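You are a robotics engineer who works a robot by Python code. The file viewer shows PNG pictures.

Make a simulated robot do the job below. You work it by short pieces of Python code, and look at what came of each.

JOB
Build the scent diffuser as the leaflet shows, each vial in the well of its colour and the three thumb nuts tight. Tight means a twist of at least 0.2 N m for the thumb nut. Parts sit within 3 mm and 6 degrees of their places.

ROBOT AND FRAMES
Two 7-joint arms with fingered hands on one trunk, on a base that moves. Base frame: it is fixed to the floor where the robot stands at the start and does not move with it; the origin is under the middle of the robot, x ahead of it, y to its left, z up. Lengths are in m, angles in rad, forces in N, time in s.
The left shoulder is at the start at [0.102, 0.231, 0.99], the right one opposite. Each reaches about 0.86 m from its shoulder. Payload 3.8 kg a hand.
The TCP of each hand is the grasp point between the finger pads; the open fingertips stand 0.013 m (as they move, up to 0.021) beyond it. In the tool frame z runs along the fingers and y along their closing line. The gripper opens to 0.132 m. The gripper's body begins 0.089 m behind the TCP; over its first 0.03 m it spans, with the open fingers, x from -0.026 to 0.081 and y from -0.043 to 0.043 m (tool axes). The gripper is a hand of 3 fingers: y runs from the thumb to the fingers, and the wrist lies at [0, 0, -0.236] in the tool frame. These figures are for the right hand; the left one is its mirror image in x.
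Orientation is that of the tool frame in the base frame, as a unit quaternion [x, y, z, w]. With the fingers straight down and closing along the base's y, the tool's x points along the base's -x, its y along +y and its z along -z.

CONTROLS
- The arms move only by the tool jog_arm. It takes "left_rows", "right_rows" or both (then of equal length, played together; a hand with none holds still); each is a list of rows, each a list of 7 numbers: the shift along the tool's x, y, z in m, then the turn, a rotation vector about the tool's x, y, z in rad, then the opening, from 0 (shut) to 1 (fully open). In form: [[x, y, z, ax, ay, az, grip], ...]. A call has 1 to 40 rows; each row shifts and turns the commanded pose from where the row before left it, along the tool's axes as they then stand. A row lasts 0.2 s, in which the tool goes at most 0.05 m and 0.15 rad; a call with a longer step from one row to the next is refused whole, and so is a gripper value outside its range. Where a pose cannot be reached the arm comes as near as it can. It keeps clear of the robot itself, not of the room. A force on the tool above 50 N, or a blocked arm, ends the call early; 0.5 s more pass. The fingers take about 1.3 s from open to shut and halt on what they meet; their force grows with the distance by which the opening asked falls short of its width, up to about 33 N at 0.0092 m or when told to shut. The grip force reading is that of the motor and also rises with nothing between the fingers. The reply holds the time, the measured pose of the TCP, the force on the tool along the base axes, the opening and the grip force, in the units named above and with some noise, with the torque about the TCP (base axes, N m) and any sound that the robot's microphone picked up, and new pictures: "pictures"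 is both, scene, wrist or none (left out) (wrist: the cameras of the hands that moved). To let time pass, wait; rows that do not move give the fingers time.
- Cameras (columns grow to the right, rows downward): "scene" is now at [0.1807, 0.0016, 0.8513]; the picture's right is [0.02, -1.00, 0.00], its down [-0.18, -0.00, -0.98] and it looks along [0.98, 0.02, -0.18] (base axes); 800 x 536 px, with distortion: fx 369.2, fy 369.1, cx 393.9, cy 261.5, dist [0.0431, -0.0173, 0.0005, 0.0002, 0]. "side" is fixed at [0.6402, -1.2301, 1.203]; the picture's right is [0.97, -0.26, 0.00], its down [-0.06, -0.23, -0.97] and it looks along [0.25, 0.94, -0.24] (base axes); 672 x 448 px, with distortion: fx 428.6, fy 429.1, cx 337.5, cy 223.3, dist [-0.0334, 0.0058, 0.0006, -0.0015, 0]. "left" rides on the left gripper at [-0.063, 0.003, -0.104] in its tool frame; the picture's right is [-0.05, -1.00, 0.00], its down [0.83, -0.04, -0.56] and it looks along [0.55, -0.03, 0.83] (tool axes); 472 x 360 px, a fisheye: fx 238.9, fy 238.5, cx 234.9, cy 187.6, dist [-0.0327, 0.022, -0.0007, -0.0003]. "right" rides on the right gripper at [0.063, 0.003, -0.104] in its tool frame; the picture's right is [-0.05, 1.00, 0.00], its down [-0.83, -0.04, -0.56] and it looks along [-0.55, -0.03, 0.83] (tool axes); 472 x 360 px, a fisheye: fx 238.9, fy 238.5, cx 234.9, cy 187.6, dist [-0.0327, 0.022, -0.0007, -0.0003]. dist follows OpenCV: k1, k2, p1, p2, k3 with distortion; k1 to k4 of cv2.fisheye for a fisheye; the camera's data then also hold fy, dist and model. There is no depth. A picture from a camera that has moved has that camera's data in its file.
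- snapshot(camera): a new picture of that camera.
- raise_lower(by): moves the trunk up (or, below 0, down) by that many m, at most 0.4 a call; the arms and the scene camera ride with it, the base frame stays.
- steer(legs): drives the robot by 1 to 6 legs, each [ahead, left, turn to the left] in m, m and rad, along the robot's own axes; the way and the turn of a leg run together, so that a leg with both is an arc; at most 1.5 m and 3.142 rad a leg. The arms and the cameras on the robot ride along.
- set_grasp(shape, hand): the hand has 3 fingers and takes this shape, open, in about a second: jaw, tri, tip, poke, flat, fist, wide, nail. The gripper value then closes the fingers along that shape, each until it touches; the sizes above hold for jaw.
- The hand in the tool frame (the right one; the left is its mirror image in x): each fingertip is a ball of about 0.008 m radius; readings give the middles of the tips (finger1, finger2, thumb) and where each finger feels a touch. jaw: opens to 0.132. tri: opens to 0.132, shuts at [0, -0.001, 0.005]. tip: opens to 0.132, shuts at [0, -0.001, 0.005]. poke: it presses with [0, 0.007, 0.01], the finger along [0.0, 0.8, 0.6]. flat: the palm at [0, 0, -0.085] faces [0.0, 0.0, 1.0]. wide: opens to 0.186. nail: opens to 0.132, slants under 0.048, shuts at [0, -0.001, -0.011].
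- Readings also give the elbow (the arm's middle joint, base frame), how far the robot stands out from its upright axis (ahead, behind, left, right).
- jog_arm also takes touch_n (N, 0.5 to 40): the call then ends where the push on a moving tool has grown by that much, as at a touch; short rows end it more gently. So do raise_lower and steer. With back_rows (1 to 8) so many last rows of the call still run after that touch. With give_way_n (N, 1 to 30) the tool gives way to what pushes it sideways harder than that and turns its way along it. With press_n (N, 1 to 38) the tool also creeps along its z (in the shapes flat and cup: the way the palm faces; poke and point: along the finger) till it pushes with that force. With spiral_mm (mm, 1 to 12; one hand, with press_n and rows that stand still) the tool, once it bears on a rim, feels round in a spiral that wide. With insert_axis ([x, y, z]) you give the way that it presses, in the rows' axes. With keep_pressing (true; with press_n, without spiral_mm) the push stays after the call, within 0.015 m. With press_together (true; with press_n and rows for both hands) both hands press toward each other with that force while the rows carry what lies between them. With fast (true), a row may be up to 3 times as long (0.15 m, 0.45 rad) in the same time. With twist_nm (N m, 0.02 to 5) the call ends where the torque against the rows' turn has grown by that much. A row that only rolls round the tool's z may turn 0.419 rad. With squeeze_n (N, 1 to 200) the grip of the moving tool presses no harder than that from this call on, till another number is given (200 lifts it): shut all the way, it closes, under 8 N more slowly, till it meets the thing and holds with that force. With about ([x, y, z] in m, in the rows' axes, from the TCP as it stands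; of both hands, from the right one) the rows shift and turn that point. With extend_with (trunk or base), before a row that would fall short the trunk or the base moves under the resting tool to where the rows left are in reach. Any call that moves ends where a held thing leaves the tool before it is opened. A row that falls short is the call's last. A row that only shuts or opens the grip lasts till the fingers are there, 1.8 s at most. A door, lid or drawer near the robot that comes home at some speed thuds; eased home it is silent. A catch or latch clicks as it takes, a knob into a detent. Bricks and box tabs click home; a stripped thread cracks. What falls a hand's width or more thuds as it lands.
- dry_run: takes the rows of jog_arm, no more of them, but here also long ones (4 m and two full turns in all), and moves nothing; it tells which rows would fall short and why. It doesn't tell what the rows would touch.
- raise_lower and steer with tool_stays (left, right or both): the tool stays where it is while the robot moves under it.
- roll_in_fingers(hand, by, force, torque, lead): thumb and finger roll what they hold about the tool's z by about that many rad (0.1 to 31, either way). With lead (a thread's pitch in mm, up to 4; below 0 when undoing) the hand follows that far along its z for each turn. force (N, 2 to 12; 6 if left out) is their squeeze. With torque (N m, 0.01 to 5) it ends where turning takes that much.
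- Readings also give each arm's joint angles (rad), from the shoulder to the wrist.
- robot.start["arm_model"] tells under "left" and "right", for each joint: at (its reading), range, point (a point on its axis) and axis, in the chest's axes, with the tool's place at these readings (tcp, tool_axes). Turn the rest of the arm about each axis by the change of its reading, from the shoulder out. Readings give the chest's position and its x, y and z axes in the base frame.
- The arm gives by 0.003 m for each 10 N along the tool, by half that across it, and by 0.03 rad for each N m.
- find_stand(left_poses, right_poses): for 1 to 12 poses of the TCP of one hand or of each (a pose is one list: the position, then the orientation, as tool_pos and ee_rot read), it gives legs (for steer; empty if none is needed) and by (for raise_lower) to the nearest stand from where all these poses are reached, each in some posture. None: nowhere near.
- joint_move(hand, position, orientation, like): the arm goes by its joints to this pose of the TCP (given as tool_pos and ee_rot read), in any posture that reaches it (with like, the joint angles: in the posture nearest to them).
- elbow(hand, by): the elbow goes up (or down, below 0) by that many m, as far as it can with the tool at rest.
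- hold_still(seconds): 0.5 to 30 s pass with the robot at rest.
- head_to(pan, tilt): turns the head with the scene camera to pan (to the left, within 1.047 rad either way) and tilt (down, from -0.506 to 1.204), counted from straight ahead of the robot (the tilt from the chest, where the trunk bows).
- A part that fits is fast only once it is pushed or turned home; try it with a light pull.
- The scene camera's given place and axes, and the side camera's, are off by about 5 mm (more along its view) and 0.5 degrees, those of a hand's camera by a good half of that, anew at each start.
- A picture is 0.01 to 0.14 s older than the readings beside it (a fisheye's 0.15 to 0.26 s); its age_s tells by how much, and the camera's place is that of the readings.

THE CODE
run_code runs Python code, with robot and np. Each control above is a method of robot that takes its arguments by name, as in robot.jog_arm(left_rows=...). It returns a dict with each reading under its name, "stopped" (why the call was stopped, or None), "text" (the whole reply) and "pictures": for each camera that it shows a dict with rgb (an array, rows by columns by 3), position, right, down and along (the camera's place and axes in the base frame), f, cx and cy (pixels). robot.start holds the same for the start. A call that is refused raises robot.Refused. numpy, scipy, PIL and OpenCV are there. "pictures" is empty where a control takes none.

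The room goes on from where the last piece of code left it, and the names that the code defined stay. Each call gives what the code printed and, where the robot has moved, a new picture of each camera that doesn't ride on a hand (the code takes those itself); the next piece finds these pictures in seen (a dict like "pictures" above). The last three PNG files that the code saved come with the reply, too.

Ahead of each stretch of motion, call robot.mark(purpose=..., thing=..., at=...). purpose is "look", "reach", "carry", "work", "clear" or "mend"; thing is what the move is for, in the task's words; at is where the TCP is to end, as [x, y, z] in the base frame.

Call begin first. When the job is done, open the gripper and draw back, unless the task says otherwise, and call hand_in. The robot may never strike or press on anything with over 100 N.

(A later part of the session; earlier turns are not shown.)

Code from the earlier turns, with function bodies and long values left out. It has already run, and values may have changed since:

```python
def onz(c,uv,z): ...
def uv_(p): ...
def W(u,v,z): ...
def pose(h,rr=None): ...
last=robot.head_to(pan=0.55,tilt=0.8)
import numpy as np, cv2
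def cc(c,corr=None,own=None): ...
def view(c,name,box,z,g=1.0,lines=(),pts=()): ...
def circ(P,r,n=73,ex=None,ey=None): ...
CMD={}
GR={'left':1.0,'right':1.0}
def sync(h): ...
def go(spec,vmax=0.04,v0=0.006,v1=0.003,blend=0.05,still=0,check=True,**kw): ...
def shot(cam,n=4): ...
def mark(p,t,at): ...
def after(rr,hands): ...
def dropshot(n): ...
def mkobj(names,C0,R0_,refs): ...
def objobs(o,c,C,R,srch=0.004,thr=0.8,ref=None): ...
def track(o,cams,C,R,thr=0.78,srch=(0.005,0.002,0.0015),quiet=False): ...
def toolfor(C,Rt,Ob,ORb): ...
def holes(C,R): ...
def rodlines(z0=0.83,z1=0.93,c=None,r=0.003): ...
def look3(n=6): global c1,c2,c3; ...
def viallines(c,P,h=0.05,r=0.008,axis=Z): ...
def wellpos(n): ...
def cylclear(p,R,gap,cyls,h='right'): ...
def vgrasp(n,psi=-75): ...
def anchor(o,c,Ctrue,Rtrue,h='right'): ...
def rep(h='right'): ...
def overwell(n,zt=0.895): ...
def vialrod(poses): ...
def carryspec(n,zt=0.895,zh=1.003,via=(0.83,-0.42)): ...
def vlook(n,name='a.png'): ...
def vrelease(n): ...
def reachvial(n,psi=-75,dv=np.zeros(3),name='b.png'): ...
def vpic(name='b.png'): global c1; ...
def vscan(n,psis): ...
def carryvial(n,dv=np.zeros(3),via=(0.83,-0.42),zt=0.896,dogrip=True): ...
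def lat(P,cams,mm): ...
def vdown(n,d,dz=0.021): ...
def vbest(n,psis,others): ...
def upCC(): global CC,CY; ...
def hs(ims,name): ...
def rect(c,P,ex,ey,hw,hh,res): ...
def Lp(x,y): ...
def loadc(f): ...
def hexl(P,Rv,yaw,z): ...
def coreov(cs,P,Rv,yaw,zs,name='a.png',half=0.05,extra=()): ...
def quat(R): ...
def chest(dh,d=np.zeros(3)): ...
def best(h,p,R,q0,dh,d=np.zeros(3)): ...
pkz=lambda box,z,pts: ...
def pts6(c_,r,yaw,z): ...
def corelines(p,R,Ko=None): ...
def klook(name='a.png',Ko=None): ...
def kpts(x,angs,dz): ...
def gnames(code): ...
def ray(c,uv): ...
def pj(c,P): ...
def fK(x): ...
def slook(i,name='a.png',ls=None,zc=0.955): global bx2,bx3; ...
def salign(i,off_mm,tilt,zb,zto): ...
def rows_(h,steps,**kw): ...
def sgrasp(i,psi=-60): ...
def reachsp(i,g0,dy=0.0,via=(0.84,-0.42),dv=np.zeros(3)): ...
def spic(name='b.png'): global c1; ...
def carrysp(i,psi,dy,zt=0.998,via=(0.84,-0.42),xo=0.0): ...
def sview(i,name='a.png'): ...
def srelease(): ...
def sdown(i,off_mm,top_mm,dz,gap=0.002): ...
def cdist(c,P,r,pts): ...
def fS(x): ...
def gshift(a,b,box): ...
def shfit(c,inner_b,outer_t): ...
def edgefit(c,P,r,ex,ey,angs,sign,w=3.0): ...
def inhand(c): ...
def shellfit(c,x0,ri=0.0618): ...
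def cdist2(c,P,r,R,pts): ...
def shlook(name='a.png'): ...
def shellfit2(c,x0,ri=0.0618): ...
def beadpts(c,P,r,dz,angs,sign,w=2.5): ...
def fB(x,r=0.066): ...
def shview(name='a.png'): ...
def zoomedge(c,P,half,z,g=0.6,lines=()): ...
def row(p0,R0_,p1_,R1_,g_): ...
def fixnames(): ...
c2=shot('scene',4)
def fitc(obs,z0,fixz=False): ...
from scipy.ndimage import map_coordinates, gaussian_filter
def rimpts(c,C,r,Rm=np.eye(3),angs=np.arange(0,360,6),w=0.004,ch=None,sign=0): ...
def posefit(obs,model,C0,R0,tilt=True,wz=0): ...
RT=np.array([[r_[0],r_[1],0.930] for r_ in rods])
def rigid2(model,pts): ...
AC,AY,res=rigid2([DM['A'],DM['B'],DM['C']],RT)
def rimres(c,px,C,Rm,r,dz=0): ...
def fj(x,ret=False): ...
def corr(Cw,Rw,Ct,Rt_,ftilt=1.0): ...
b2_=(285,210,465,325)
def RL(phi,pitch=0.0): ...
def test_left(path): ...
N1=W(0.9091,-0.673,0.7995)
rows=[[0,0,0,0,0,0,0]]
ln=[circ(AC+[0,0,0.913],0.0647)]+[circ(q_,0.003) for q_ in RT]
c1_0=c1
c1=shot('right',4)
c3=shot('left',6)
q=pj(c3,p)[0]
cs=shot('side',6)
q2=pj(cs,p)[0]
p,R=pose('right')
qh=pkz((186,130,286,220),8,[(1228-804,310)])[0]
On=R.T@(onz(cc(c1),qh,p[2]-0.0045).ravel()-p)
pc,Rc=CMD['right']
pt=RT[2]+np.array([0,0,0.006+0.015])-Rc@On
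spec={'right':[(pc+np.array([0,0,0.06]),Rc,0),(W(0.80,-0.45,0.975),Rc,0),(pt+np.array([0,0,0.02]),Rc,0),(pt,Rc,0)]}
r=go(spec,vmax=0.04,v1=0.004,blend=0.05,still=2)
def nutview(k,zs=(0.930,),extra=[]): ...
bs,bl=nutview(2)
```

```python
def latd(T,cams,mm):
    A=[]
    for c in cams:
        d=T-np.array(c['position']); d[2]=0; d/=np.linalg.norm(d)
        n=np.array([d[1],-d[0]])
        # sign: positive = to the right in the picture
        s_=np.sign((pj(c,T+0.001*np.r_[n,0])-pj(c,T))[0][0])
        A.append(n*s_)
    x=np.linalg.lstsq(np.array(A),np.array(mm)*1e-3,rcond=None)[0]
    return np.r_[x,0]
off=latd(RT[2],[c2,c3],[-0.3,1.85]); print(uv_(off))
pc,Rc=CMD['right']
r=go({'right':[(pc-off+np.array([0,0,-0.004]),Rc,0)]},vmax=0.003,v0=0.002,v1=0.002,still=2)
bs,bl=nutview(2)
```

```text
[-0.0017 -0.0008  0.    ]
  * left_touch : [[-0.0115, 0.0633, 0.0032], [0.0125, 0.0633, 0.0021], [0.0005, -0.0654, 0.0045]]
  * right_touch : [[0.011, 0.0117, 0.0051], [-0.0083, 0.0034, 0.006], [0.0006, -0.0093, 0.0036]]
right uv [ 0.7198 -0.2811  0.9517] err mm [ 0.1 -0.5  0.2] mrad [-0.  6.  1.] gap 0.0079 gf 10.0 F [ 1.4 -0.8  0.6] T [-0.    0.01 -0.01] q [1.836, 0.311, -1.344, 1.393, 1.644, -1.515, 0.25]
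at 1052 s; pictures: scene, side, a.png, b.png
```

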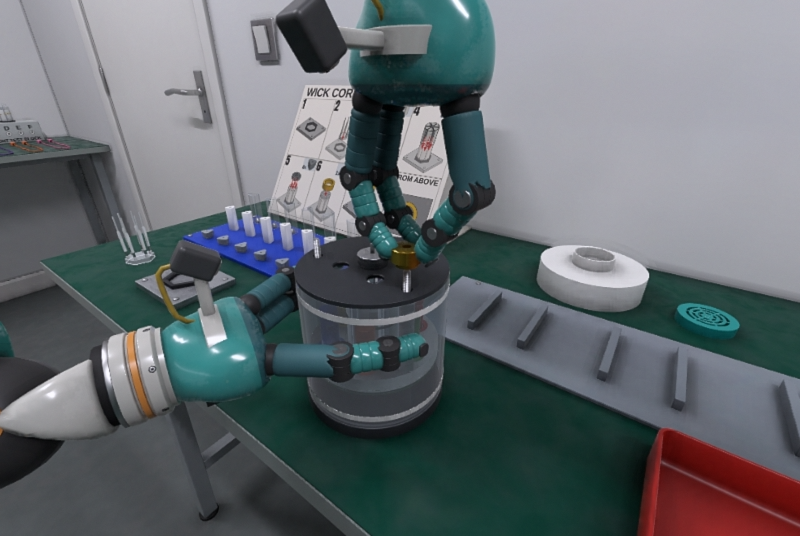

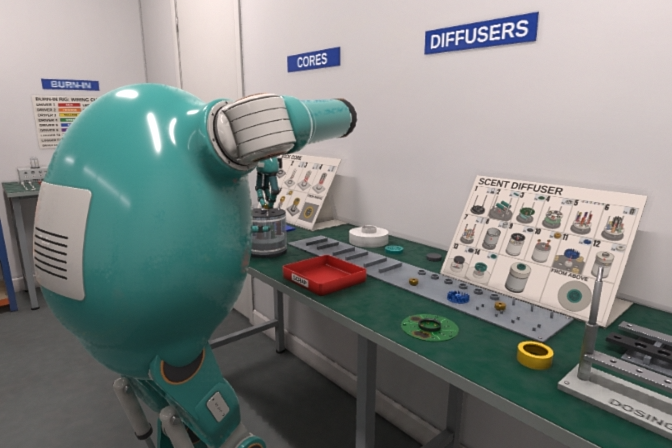

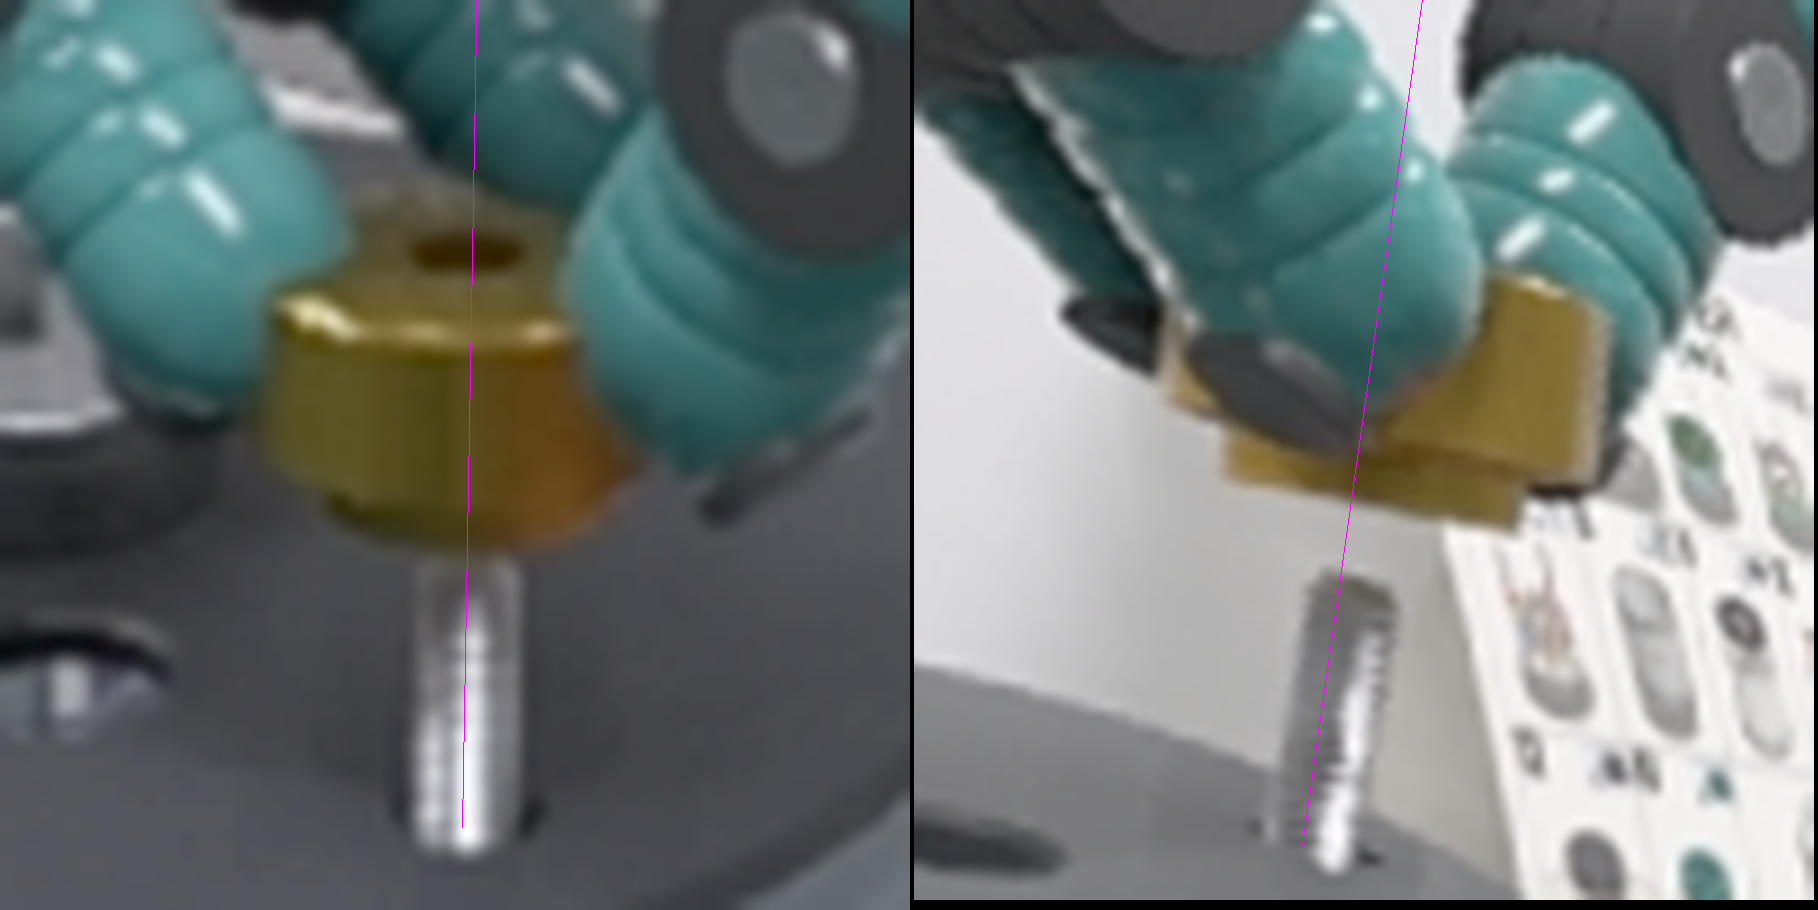

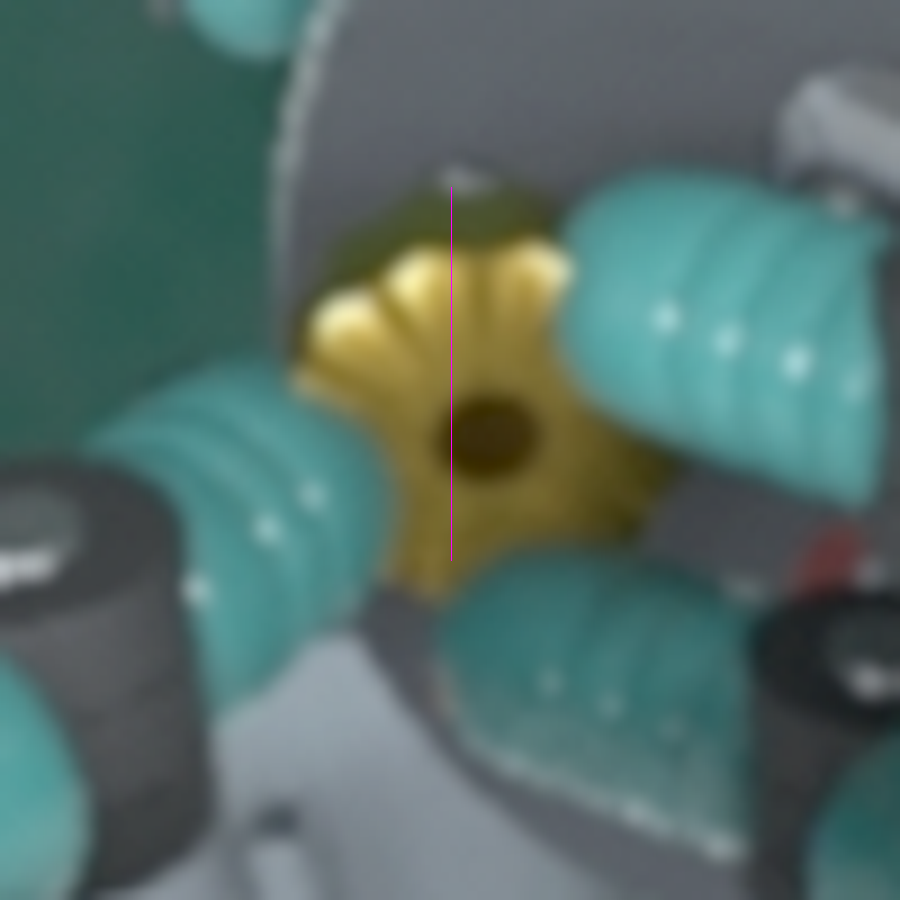

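```python
off=latd(RT[2],[c2,c3],[-0.4,0.4]); print(uv_(off))
pc,Rc=CMD['right']
r=go({'right':[(pc-off+np.array([0,0,-0.002]),Rc,0),(pc-off+np.array([0,0,-0.020]),Rc,0)]},vmax=0.002,v0=0.002,v1=0.002,blend=0.001,still=0,touch_n=2.5)
bs,bl=nutview(2)
```

```text
[-0.0006  0.0001  0.    ]
STOPPED: stopped in row 11 (right hand): the force on the tool changed by as much as was asked; the commanded pose now lies on the row's line, as far along as the tool got
  * left_touch : [[-0.0125, 0.0634, 0.0029], [0.0122, 0.0632, 0.0026], [0.0006, -0.0656, 0.0047]]
  * right_touch : [[0.011, 0.0115, 0.0053], [-0.0073, 0.004, 0.0101], [0.0009, -0.0101, 0.0043]]
  * stopped in row 11 (right hand) : the force on the tool changed by as much as was asked; the commanded pose now lies on the row's line, as far along as the tool got
right uv [ 0.7206 -0.2812  0.9351] err mm [ 0.2 -0.5  3.6] mrad [-0.  6.  1.] gap 0.0079 gf 10.3 F [-0.9 -1.5  0.2] T [-0.04  0.01  0.01] q [1.81, 0.304, -1.36, 1.393, 1.62, -1.494, 0.251]
at 1063 s; pictures: scene, side, a.png, b.png
```

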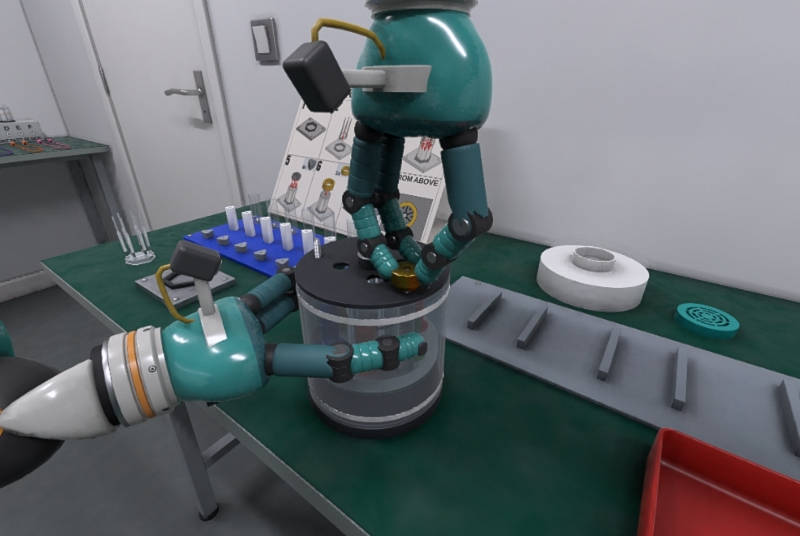

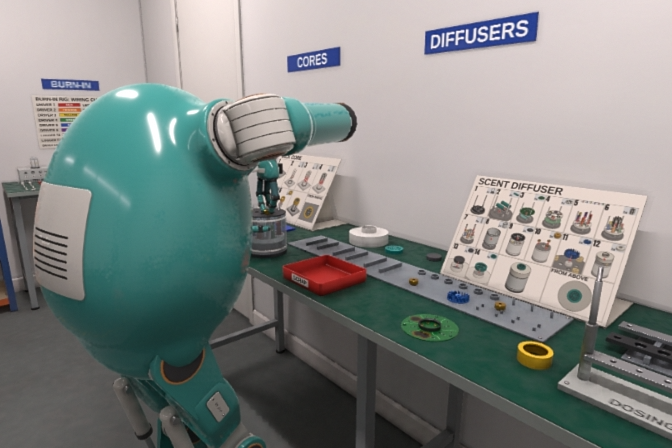

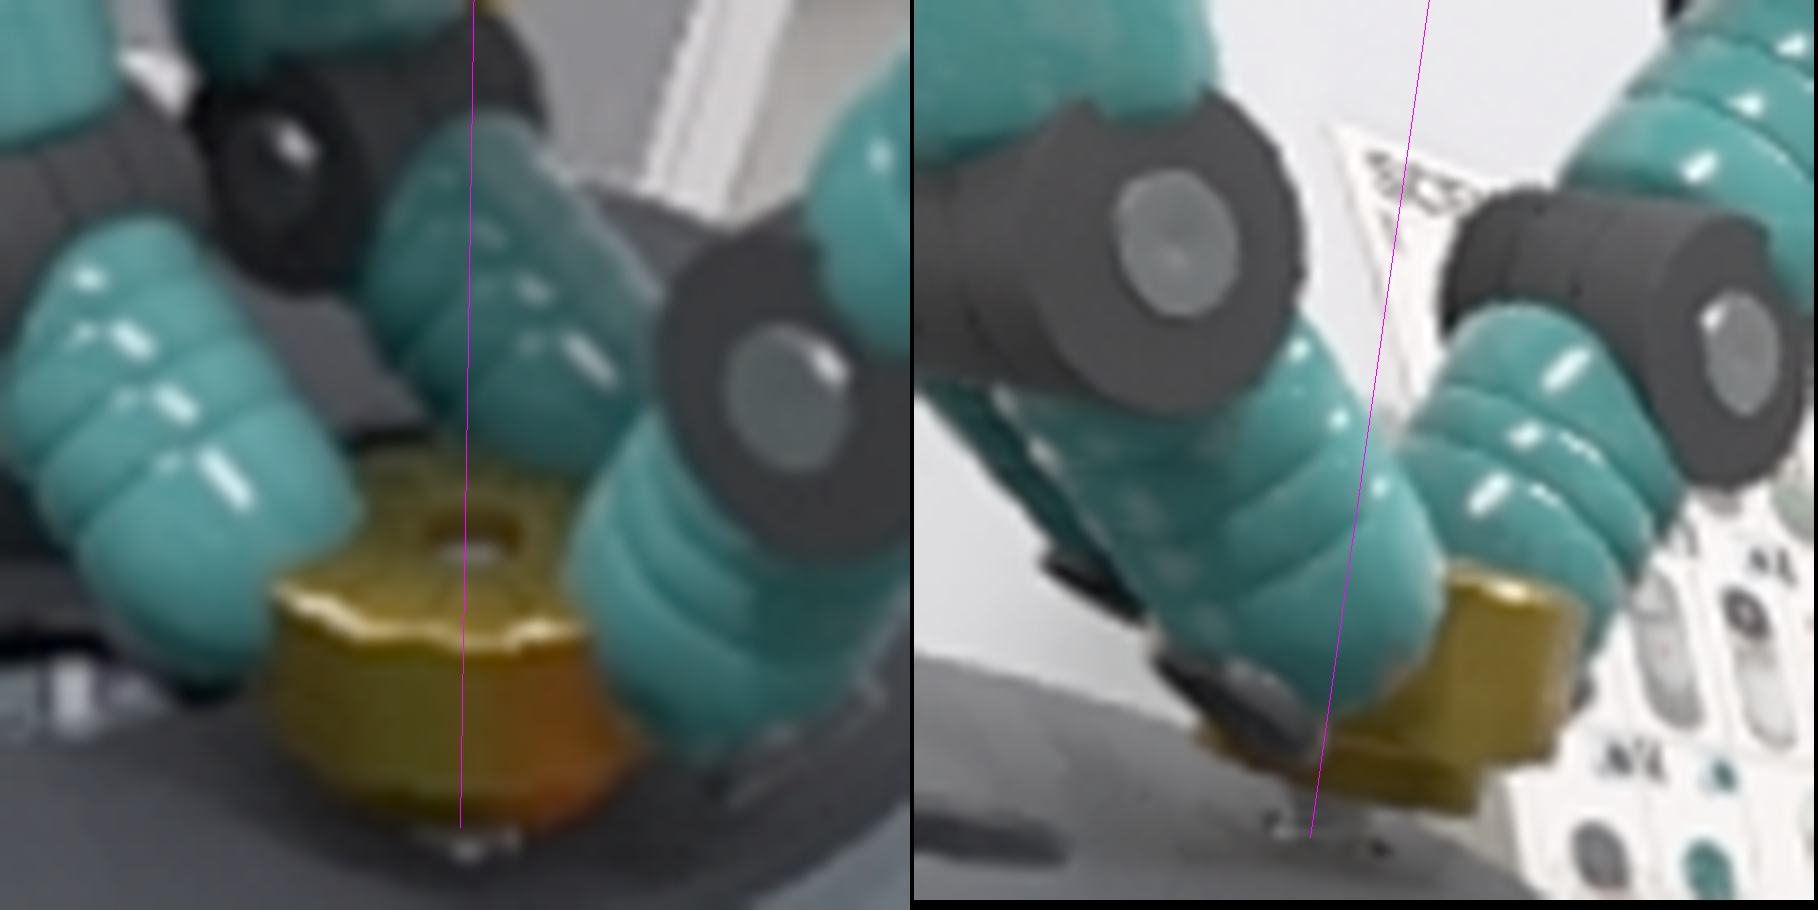

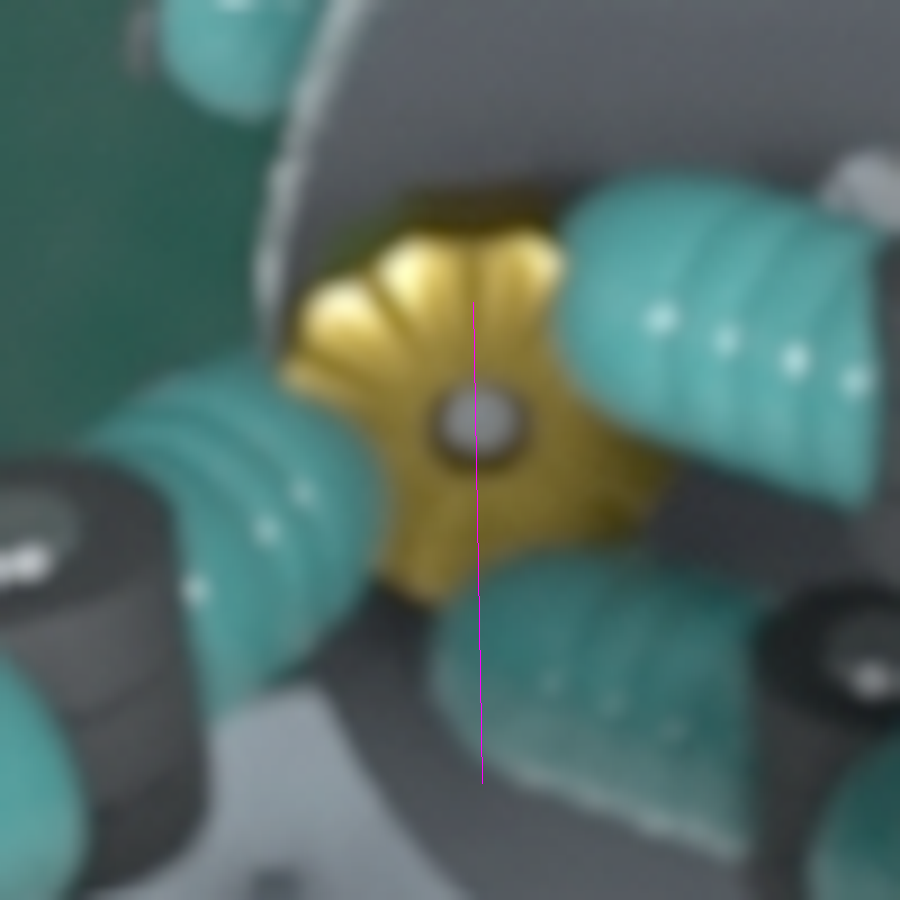

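```python
p,R=pose('right')
qh=pkz((186,120,286,220),9,[(478,422)])[0]
On=R.T@(onz(cc(c1),qh,p[2]-0.005).ravel()-p); print(On)
mark('work','thumb nut',RT[2]+np.array([0,0,0.001]))
d=R@np.array([On[0],On[1],0.0003])
r=rows_('right',[(d*0,0.17),(d*0.5,0.2),(d*0.5,0.2)])
print(r['right_fingertips'])
c1=shot('right',3); c3=shot('left',3)
ims=[view(c1,None,(186,120,286,220),6,0.7),view(c3,None,bl,6,0.7)]
r=robot.roll_in_fingers(hand='right',by=6.28,force=5,torque=0.1,lead=1.25)
print('\n'.join(l for l in r['text'].split('\n') if not l.startswith('left')))
after(r,['right']); sync('right')
hs(ims,'c.png')
bs,bl=nutview(2)
```

```text
[0.0049 0.0018 0.005 ]
  * left_touch : [[-0.0118, 0.0626, 0.0061], [0.0122, 0.0633, 0.0063], [0.0006, -0.0661, 0.0037]]
right uv [ 0.7172 -0.2787  0.9352] err mm [1.4 0.2 0.4] mrad [0. 0. 0.] gap 0.026 gf 0.1 F [ 1.   0.6 -0.1] T [-0.01 -0.04  0.03] q [1.812, 0.293, -1.36, 1.391, 1.62, -1.494, 0.258]
[[0.0117, 0.0211, 0.0054], [-0.0123, 0.0212, 0.0051], [0.0001, -0.0221, 0.0043]]
clock: 1094.1
right_tool_pos: [0.7668, 0.0528, 0.9333]
right_ee_rot: [-0.175, 0.985, -0.004, -0.007]
right_force: [0.9, -0.5, -0.1]
right_mean force: [-0.38, 0.52, -0.05]
right_wrist_torque: [-0.05, 0.0, -0.01]
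right_finger_gap: 0.0266
right_finger_force: 0.0
right_shape: tip
right_fingertips: [[0.0122, 0.0209, 0.0053], [-0.0123, 0.0212, 0.0051], [0.0001, -0.0221, 0.0043]]
right_joint angles: [1.627, 0.223, -1.108, 1.377, 1.388, -1.71, 0.236]
right_elbow: [0.9115, -0.2089, 1.1352]
trunk travel left (down, up): [-0.465, 0.016]
robot x, y, heading: [0.5254, -0.3049, 0.717]
stands out: [0.498, 0.28, 0.573, 0.309]
chest position: [0.5208, -0.309, 1.1709]
chest axes: [[0.7393, 0.644, -0.1966], [-0.6568, 0.754, 0.0], [0.1482, 0.1291, 0.9805]]
head pan, tilt: [0.368, 0.45]
fingers rolled: 6.283
strokes: 4
  * left_touch : [[-0.012, 0.0631, 0.0056], [0.0119, 0.0631, 0.0052], [-0.0005, -0.0666, 0.0043]]
  * fingers rolled : 6.283
  * strokes : 4
right uv [ 0.7163 -0.2788  0.9333] err mm [ 0.5  0.1 -1.5] mrad [-4.  9. -2.] gap 0.0266 gf 0.0 F [ 0.6 -0.8 -0.1] T [-0.05  0.02 -0.01] q [1.627, 0.223, -1.108, 1.377, 1.388, -1.71, 0.236]
at 1098 s; pictures: scene, side, c.png, a.png, b.png
```

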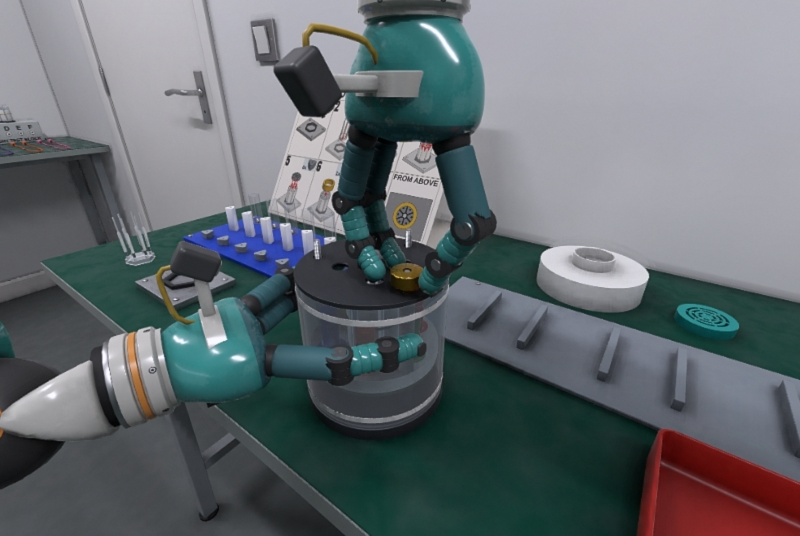

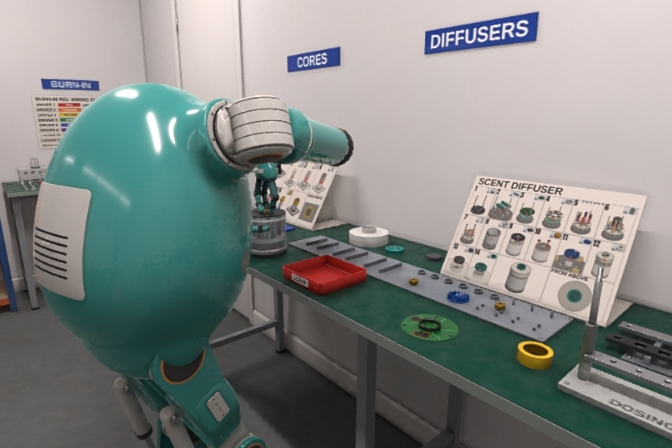

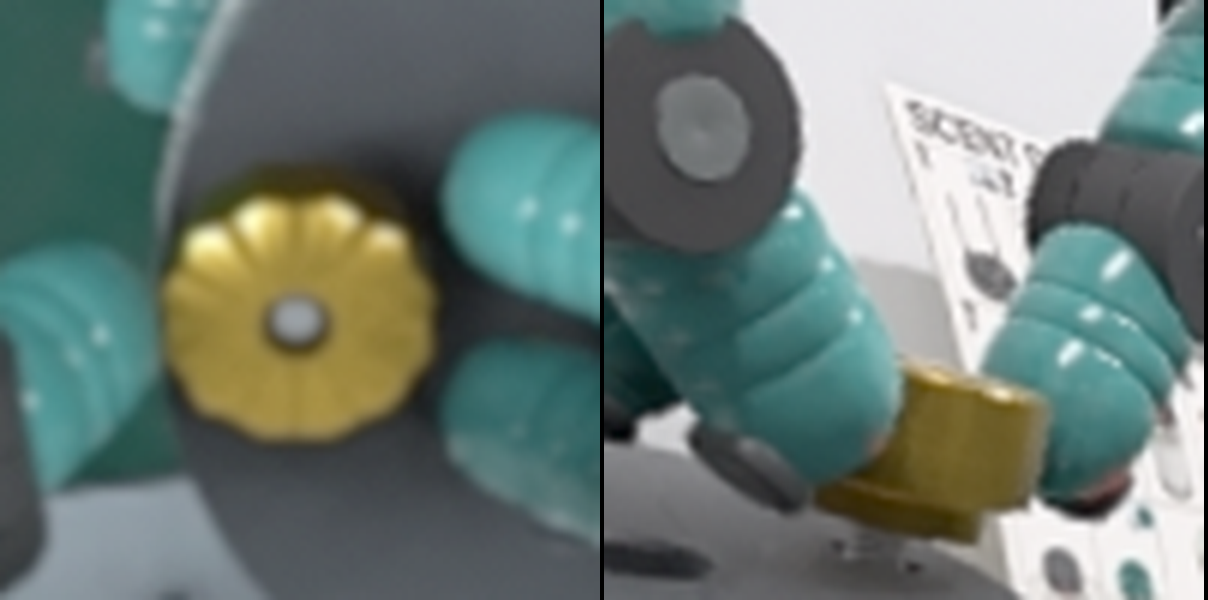

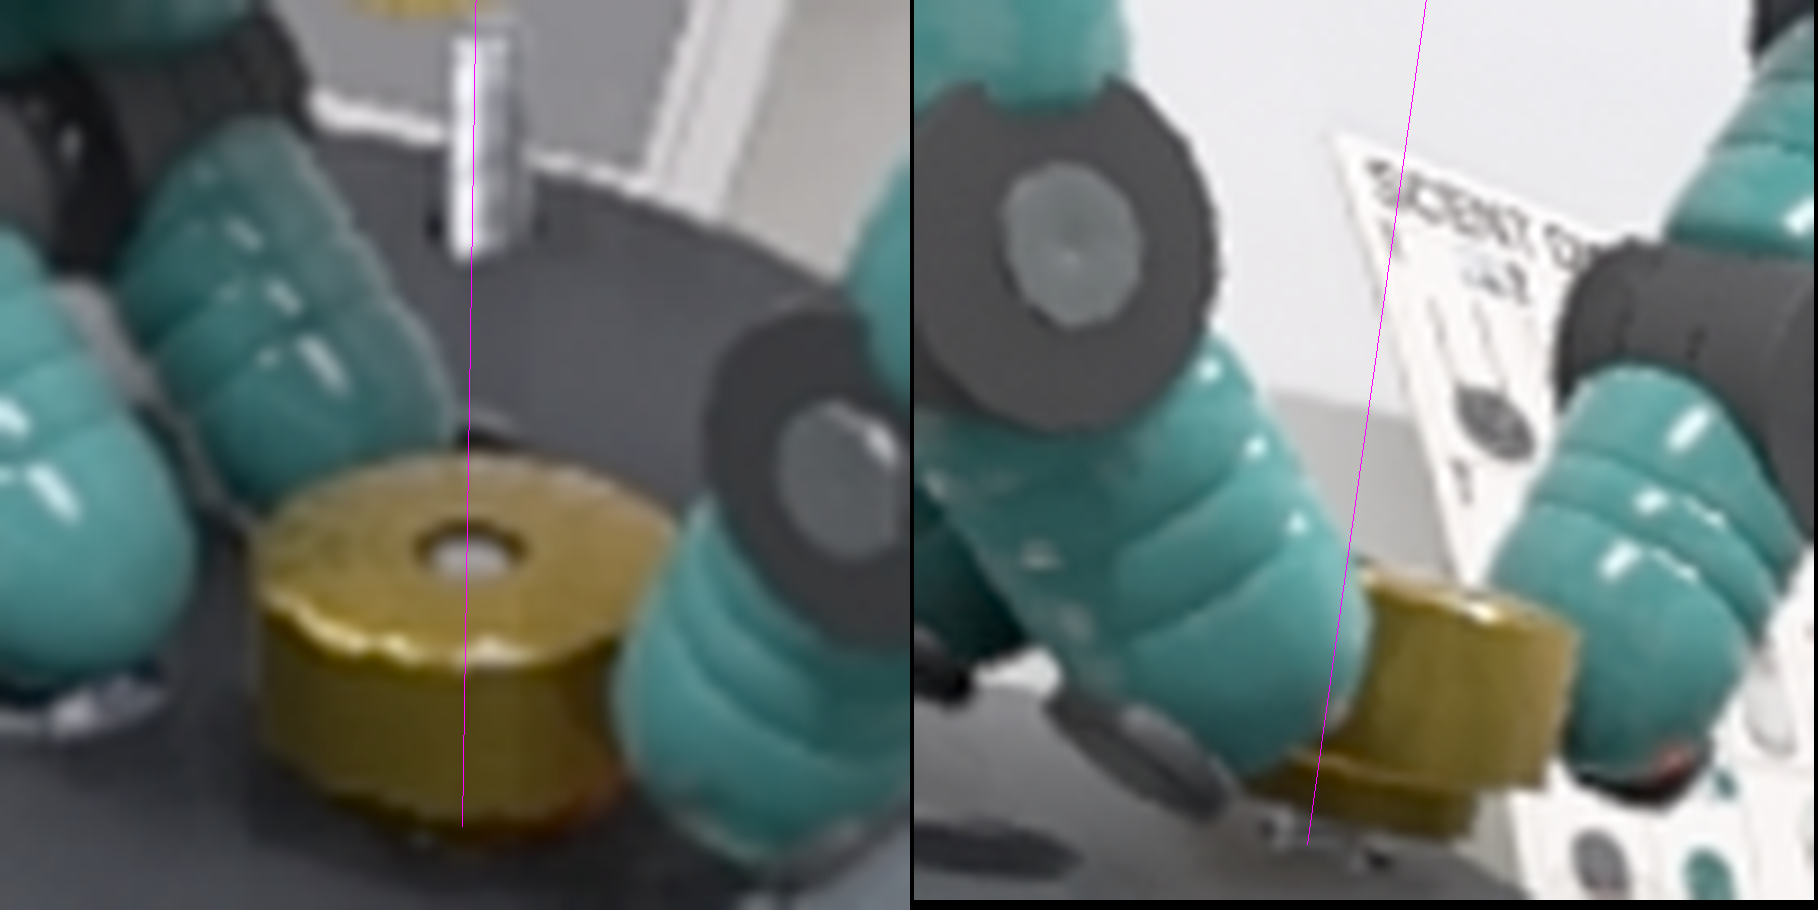

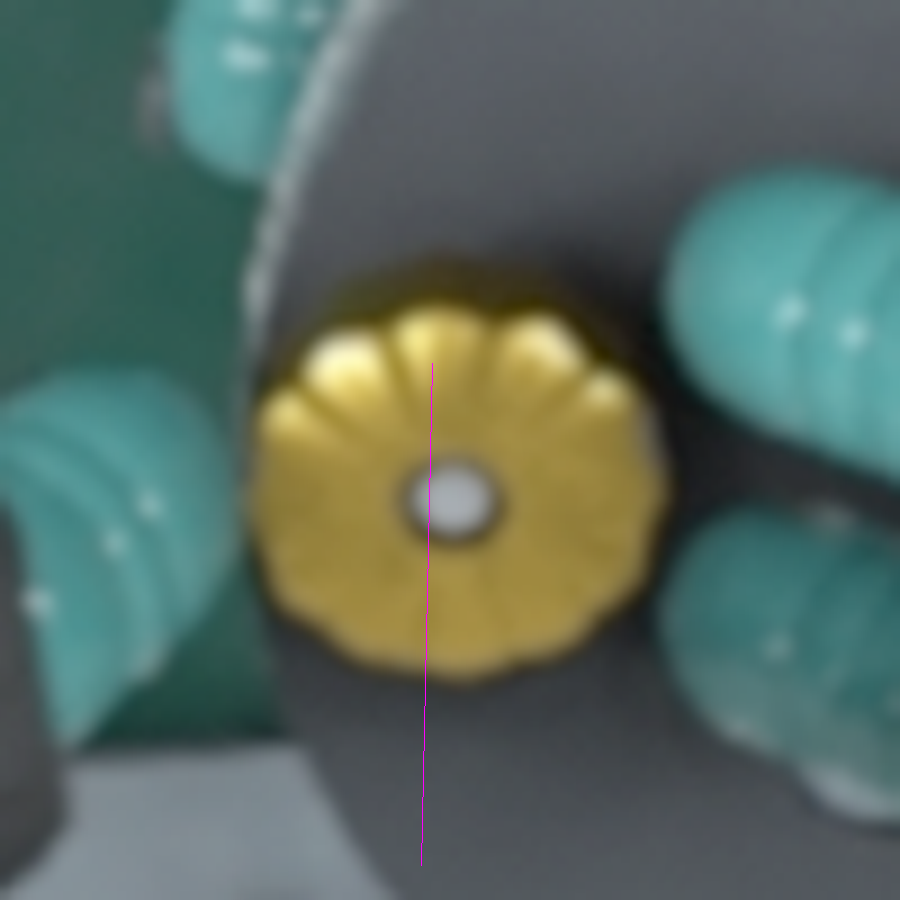

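```python
def nutcentre(c,zt=0.005,guess=None):
    # dark ring / rod tip at the nut's middle, from the brass outline of its top face
    p,R=pose('right')
    C0=p+R@np.array([0,0,zt]) if guess is None else guess
    q=pj(c,C0)[0]; im=c['rgb'].astype(float)
    x0,y0=int(q[0]),int(q[1]); w=14
    sub=im[y0-w:y0+w+1,x0-w:x0+w+1]
    yel=(sub[...,0]+sub[...,1])/2-sub[...,2]
    m=gaussian_filter(yel,1.0)
    yy,xx=np.mgrid[-w:w+1,-w:w+1]
    best=None
    for dx in np.arange(-7,7.1,0.25):
        for dy in np.arange(-7,7.1,0.25):
            rr=np.hypot(xx-dx,(yy-dy)*1.15)
            s_=m[(rr>6.5)&(rr<9)].mean()-m[rr<4.5].mean()
            if best is None or s_>best[0]: best=(s_,dx,dy)
    px=np.array([x0+best[1],y0+best[2]])
    P=onz(cc(c),px,p[2]-zt).ravel()
    return R.T@(P-p),px,best[0]
On,px,sc_=nutcentre(c1); print(On,px,sc_)
def brief(r):
    print('stopped:',r['stopped'],'| T',r['right_wrist_torque'],'F',r['right_force'],'z',r['right_tool_pos'][2],'q7',r['right_joint angles'][6],'gap',r['right_finger_gap'],'gf',r['right_finger_force'],'| left F',r['left_force'],'T',r['left_wrist_torque'], [l for l in r['text'].split('\n') if 'heard' in l])
def stroke(back,fwd,dxy=(0,0),dz=0,sq=6,tw=0.08,step=0.4,lead=0.00125,gopen=0.2):
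    rows=[]
    if GR['right']==0 and back>0: rows.append([0,0,0,0,0,0,gopen])
    if np.hypot(*dxy)>0.0004 or abs(dz)>0.0002: rows.append([dxy[0],dxy[1],dz,0,0,0,gopen])
    n=int(np.ceil(back/0.41)) if back>0 else 0
    rows+=[[0,0,0,0,0,-back/max(n,1),gopen]]*n
    rows.append([0,0,0,0,0,0,0])
    n=int(np.ceil(fwd/step))
    rows+=[[0,0,lead*fwd/n/(2*np.pi),0,0,fwd/n,0]]*n
    r=robot.jog_arm(right_rows=rows,squeeze_n=sq,twist_nm=tw)
    GR['right']=0
    brief(r); after(r,[]); sync('right')
    return r
q7=last['right_joint angles'][6]
r=stroke(q7+2.7,5.4,dxy=On[:2])
bs,bl=nutview(2)
```

```text
[-0.0014  0.0008  0.005 ] [235.5 175. ] 64.11503240480344
stopped: None | T [0.03, -0.03, 0.06] F [1.2, 3.4, -0.5] z 0.9315 q7 2.681 gap 0.0156 gf 5.7 | left F [1.5, -1.0, 0.6] T [0.0, 0.0, 0.01] []
  * left_touch : [[-0.0123, 0.064, 0.005], [0.0121, 0.0641, 0.0051], [0.0001, -0.0655, 0.0043]]
  * right_touch : [[0.0071, 0.009, 0.0035], [-0.0105, 0.0097, 0.0053], [-0.0023, -0.0107, 0.0026]]
at 1111 s; pictures: scene, side, a.png, b.png
```

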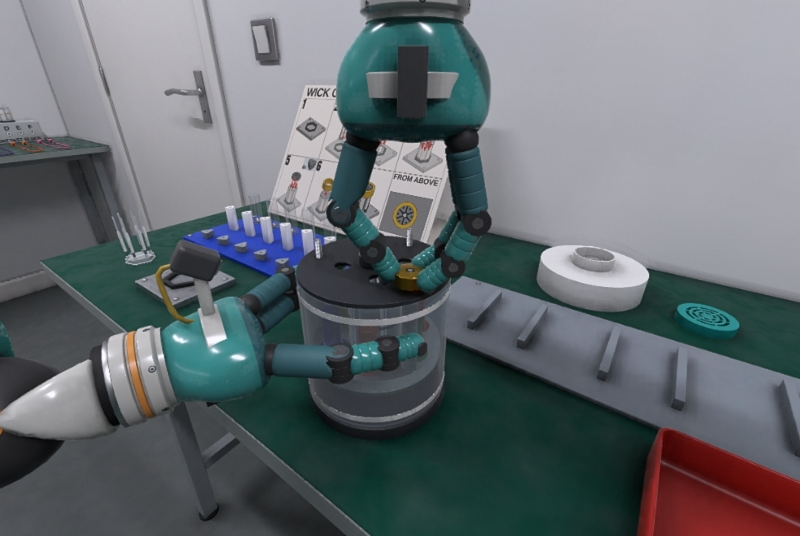

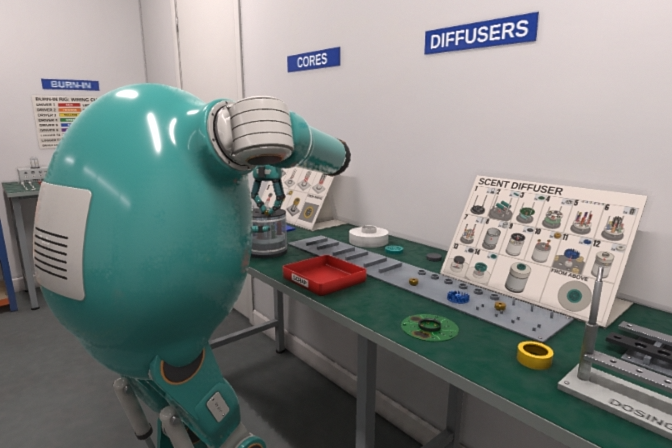

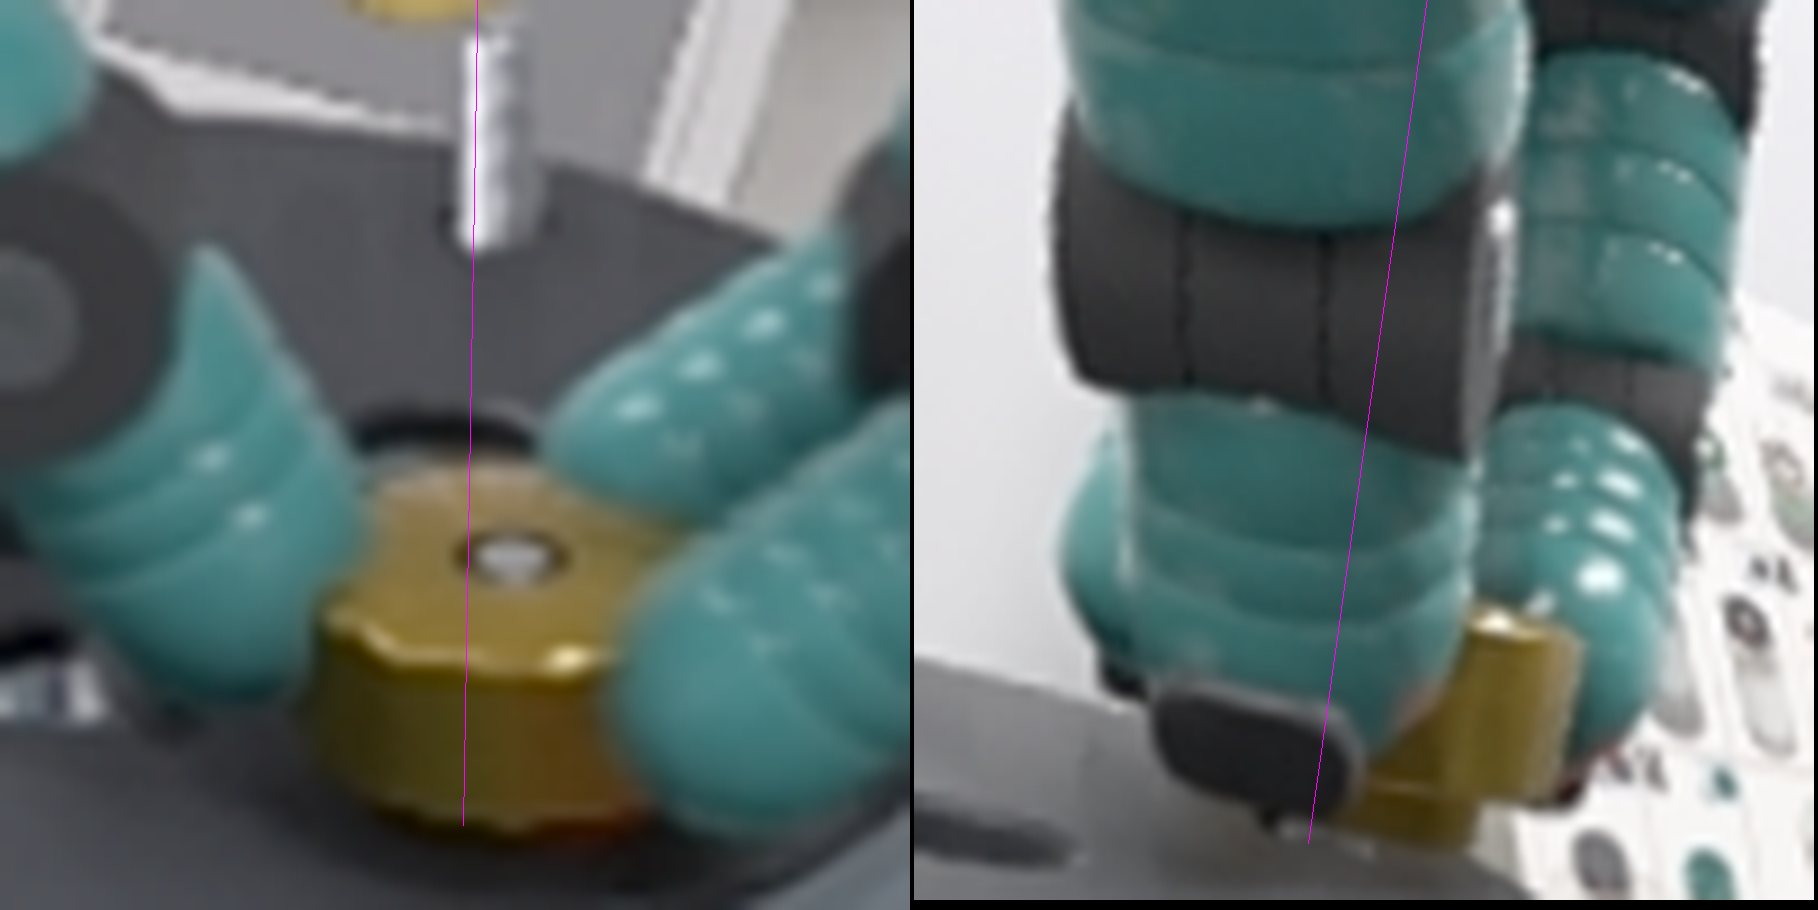

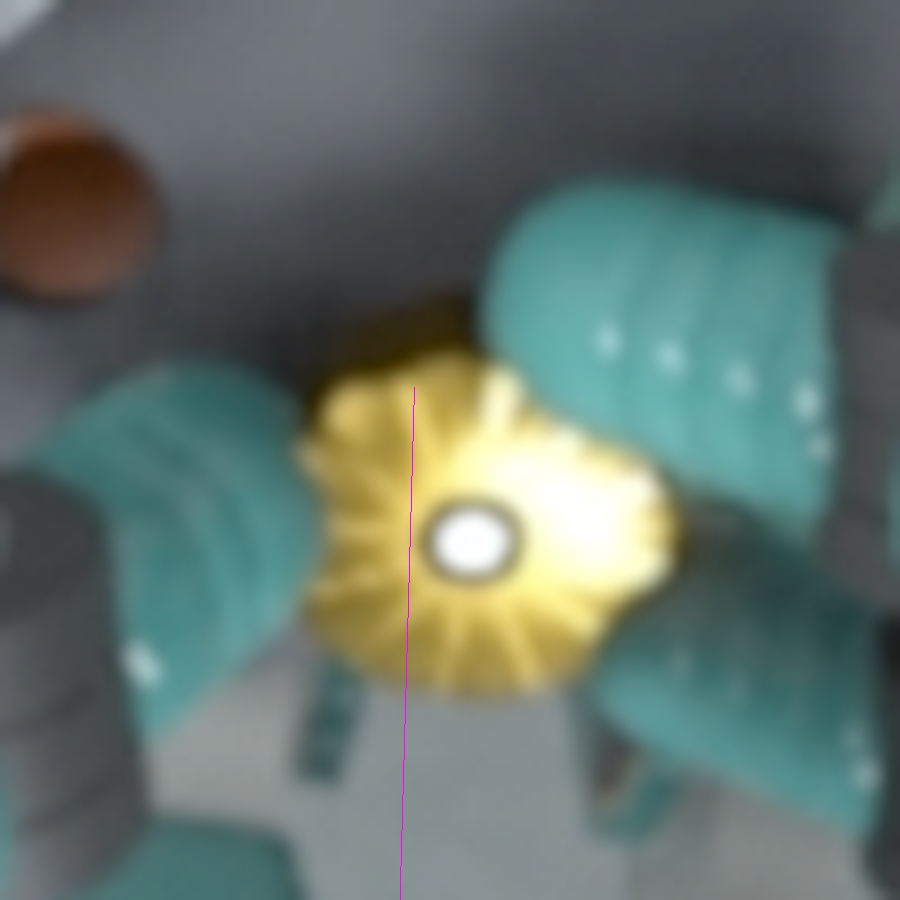

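```python
r=rows_('right',[(np.zeros(3),0.2),(np.zeros(3),0.2),(np.zeros(3),0.2)])
look3()
p,R=pose('right')
On,px,sc_=nutcentre(c1,p[2]-0.930); print(On,px,sc_, uv_(p+R@On))
ln=[circ(AC+[0,0,0.913],0.0647)]+[circ(q_,0.003) for q_ in RT]
a=view(c2,'a.png',b2_,8,0.7,lines=ln)
a=view(c1,'b.png',(186,120,286,220),6,0.7,pts=[p+R@On])
```

```text
* left_touch : [[-0.012, 0.0631, 0.0064], [0.0118, 0.0626, 0.0056], [-0.0004, -0.066, 0.0052]]
right uv [ 0.7181 -0.2794  0.9313] err mm [-1.2 -0.2 -0.2] mrad [0. 0. 6.] gap 0.0272 gf 0.0 F [ 0.5 -0.3  0.1] T [ 0.07  0.   -0.05] q [1.56, 0.183, -1.009, 1.37, 1.281, -1.796, 2.676]
[-0.0025  0.0017  0.0013] [239. 180.] 79.25034847230982 [ 0.717  -0.2822  0.93  ]
at 1120 s; pictures: scene, side, a.png, b.png
```

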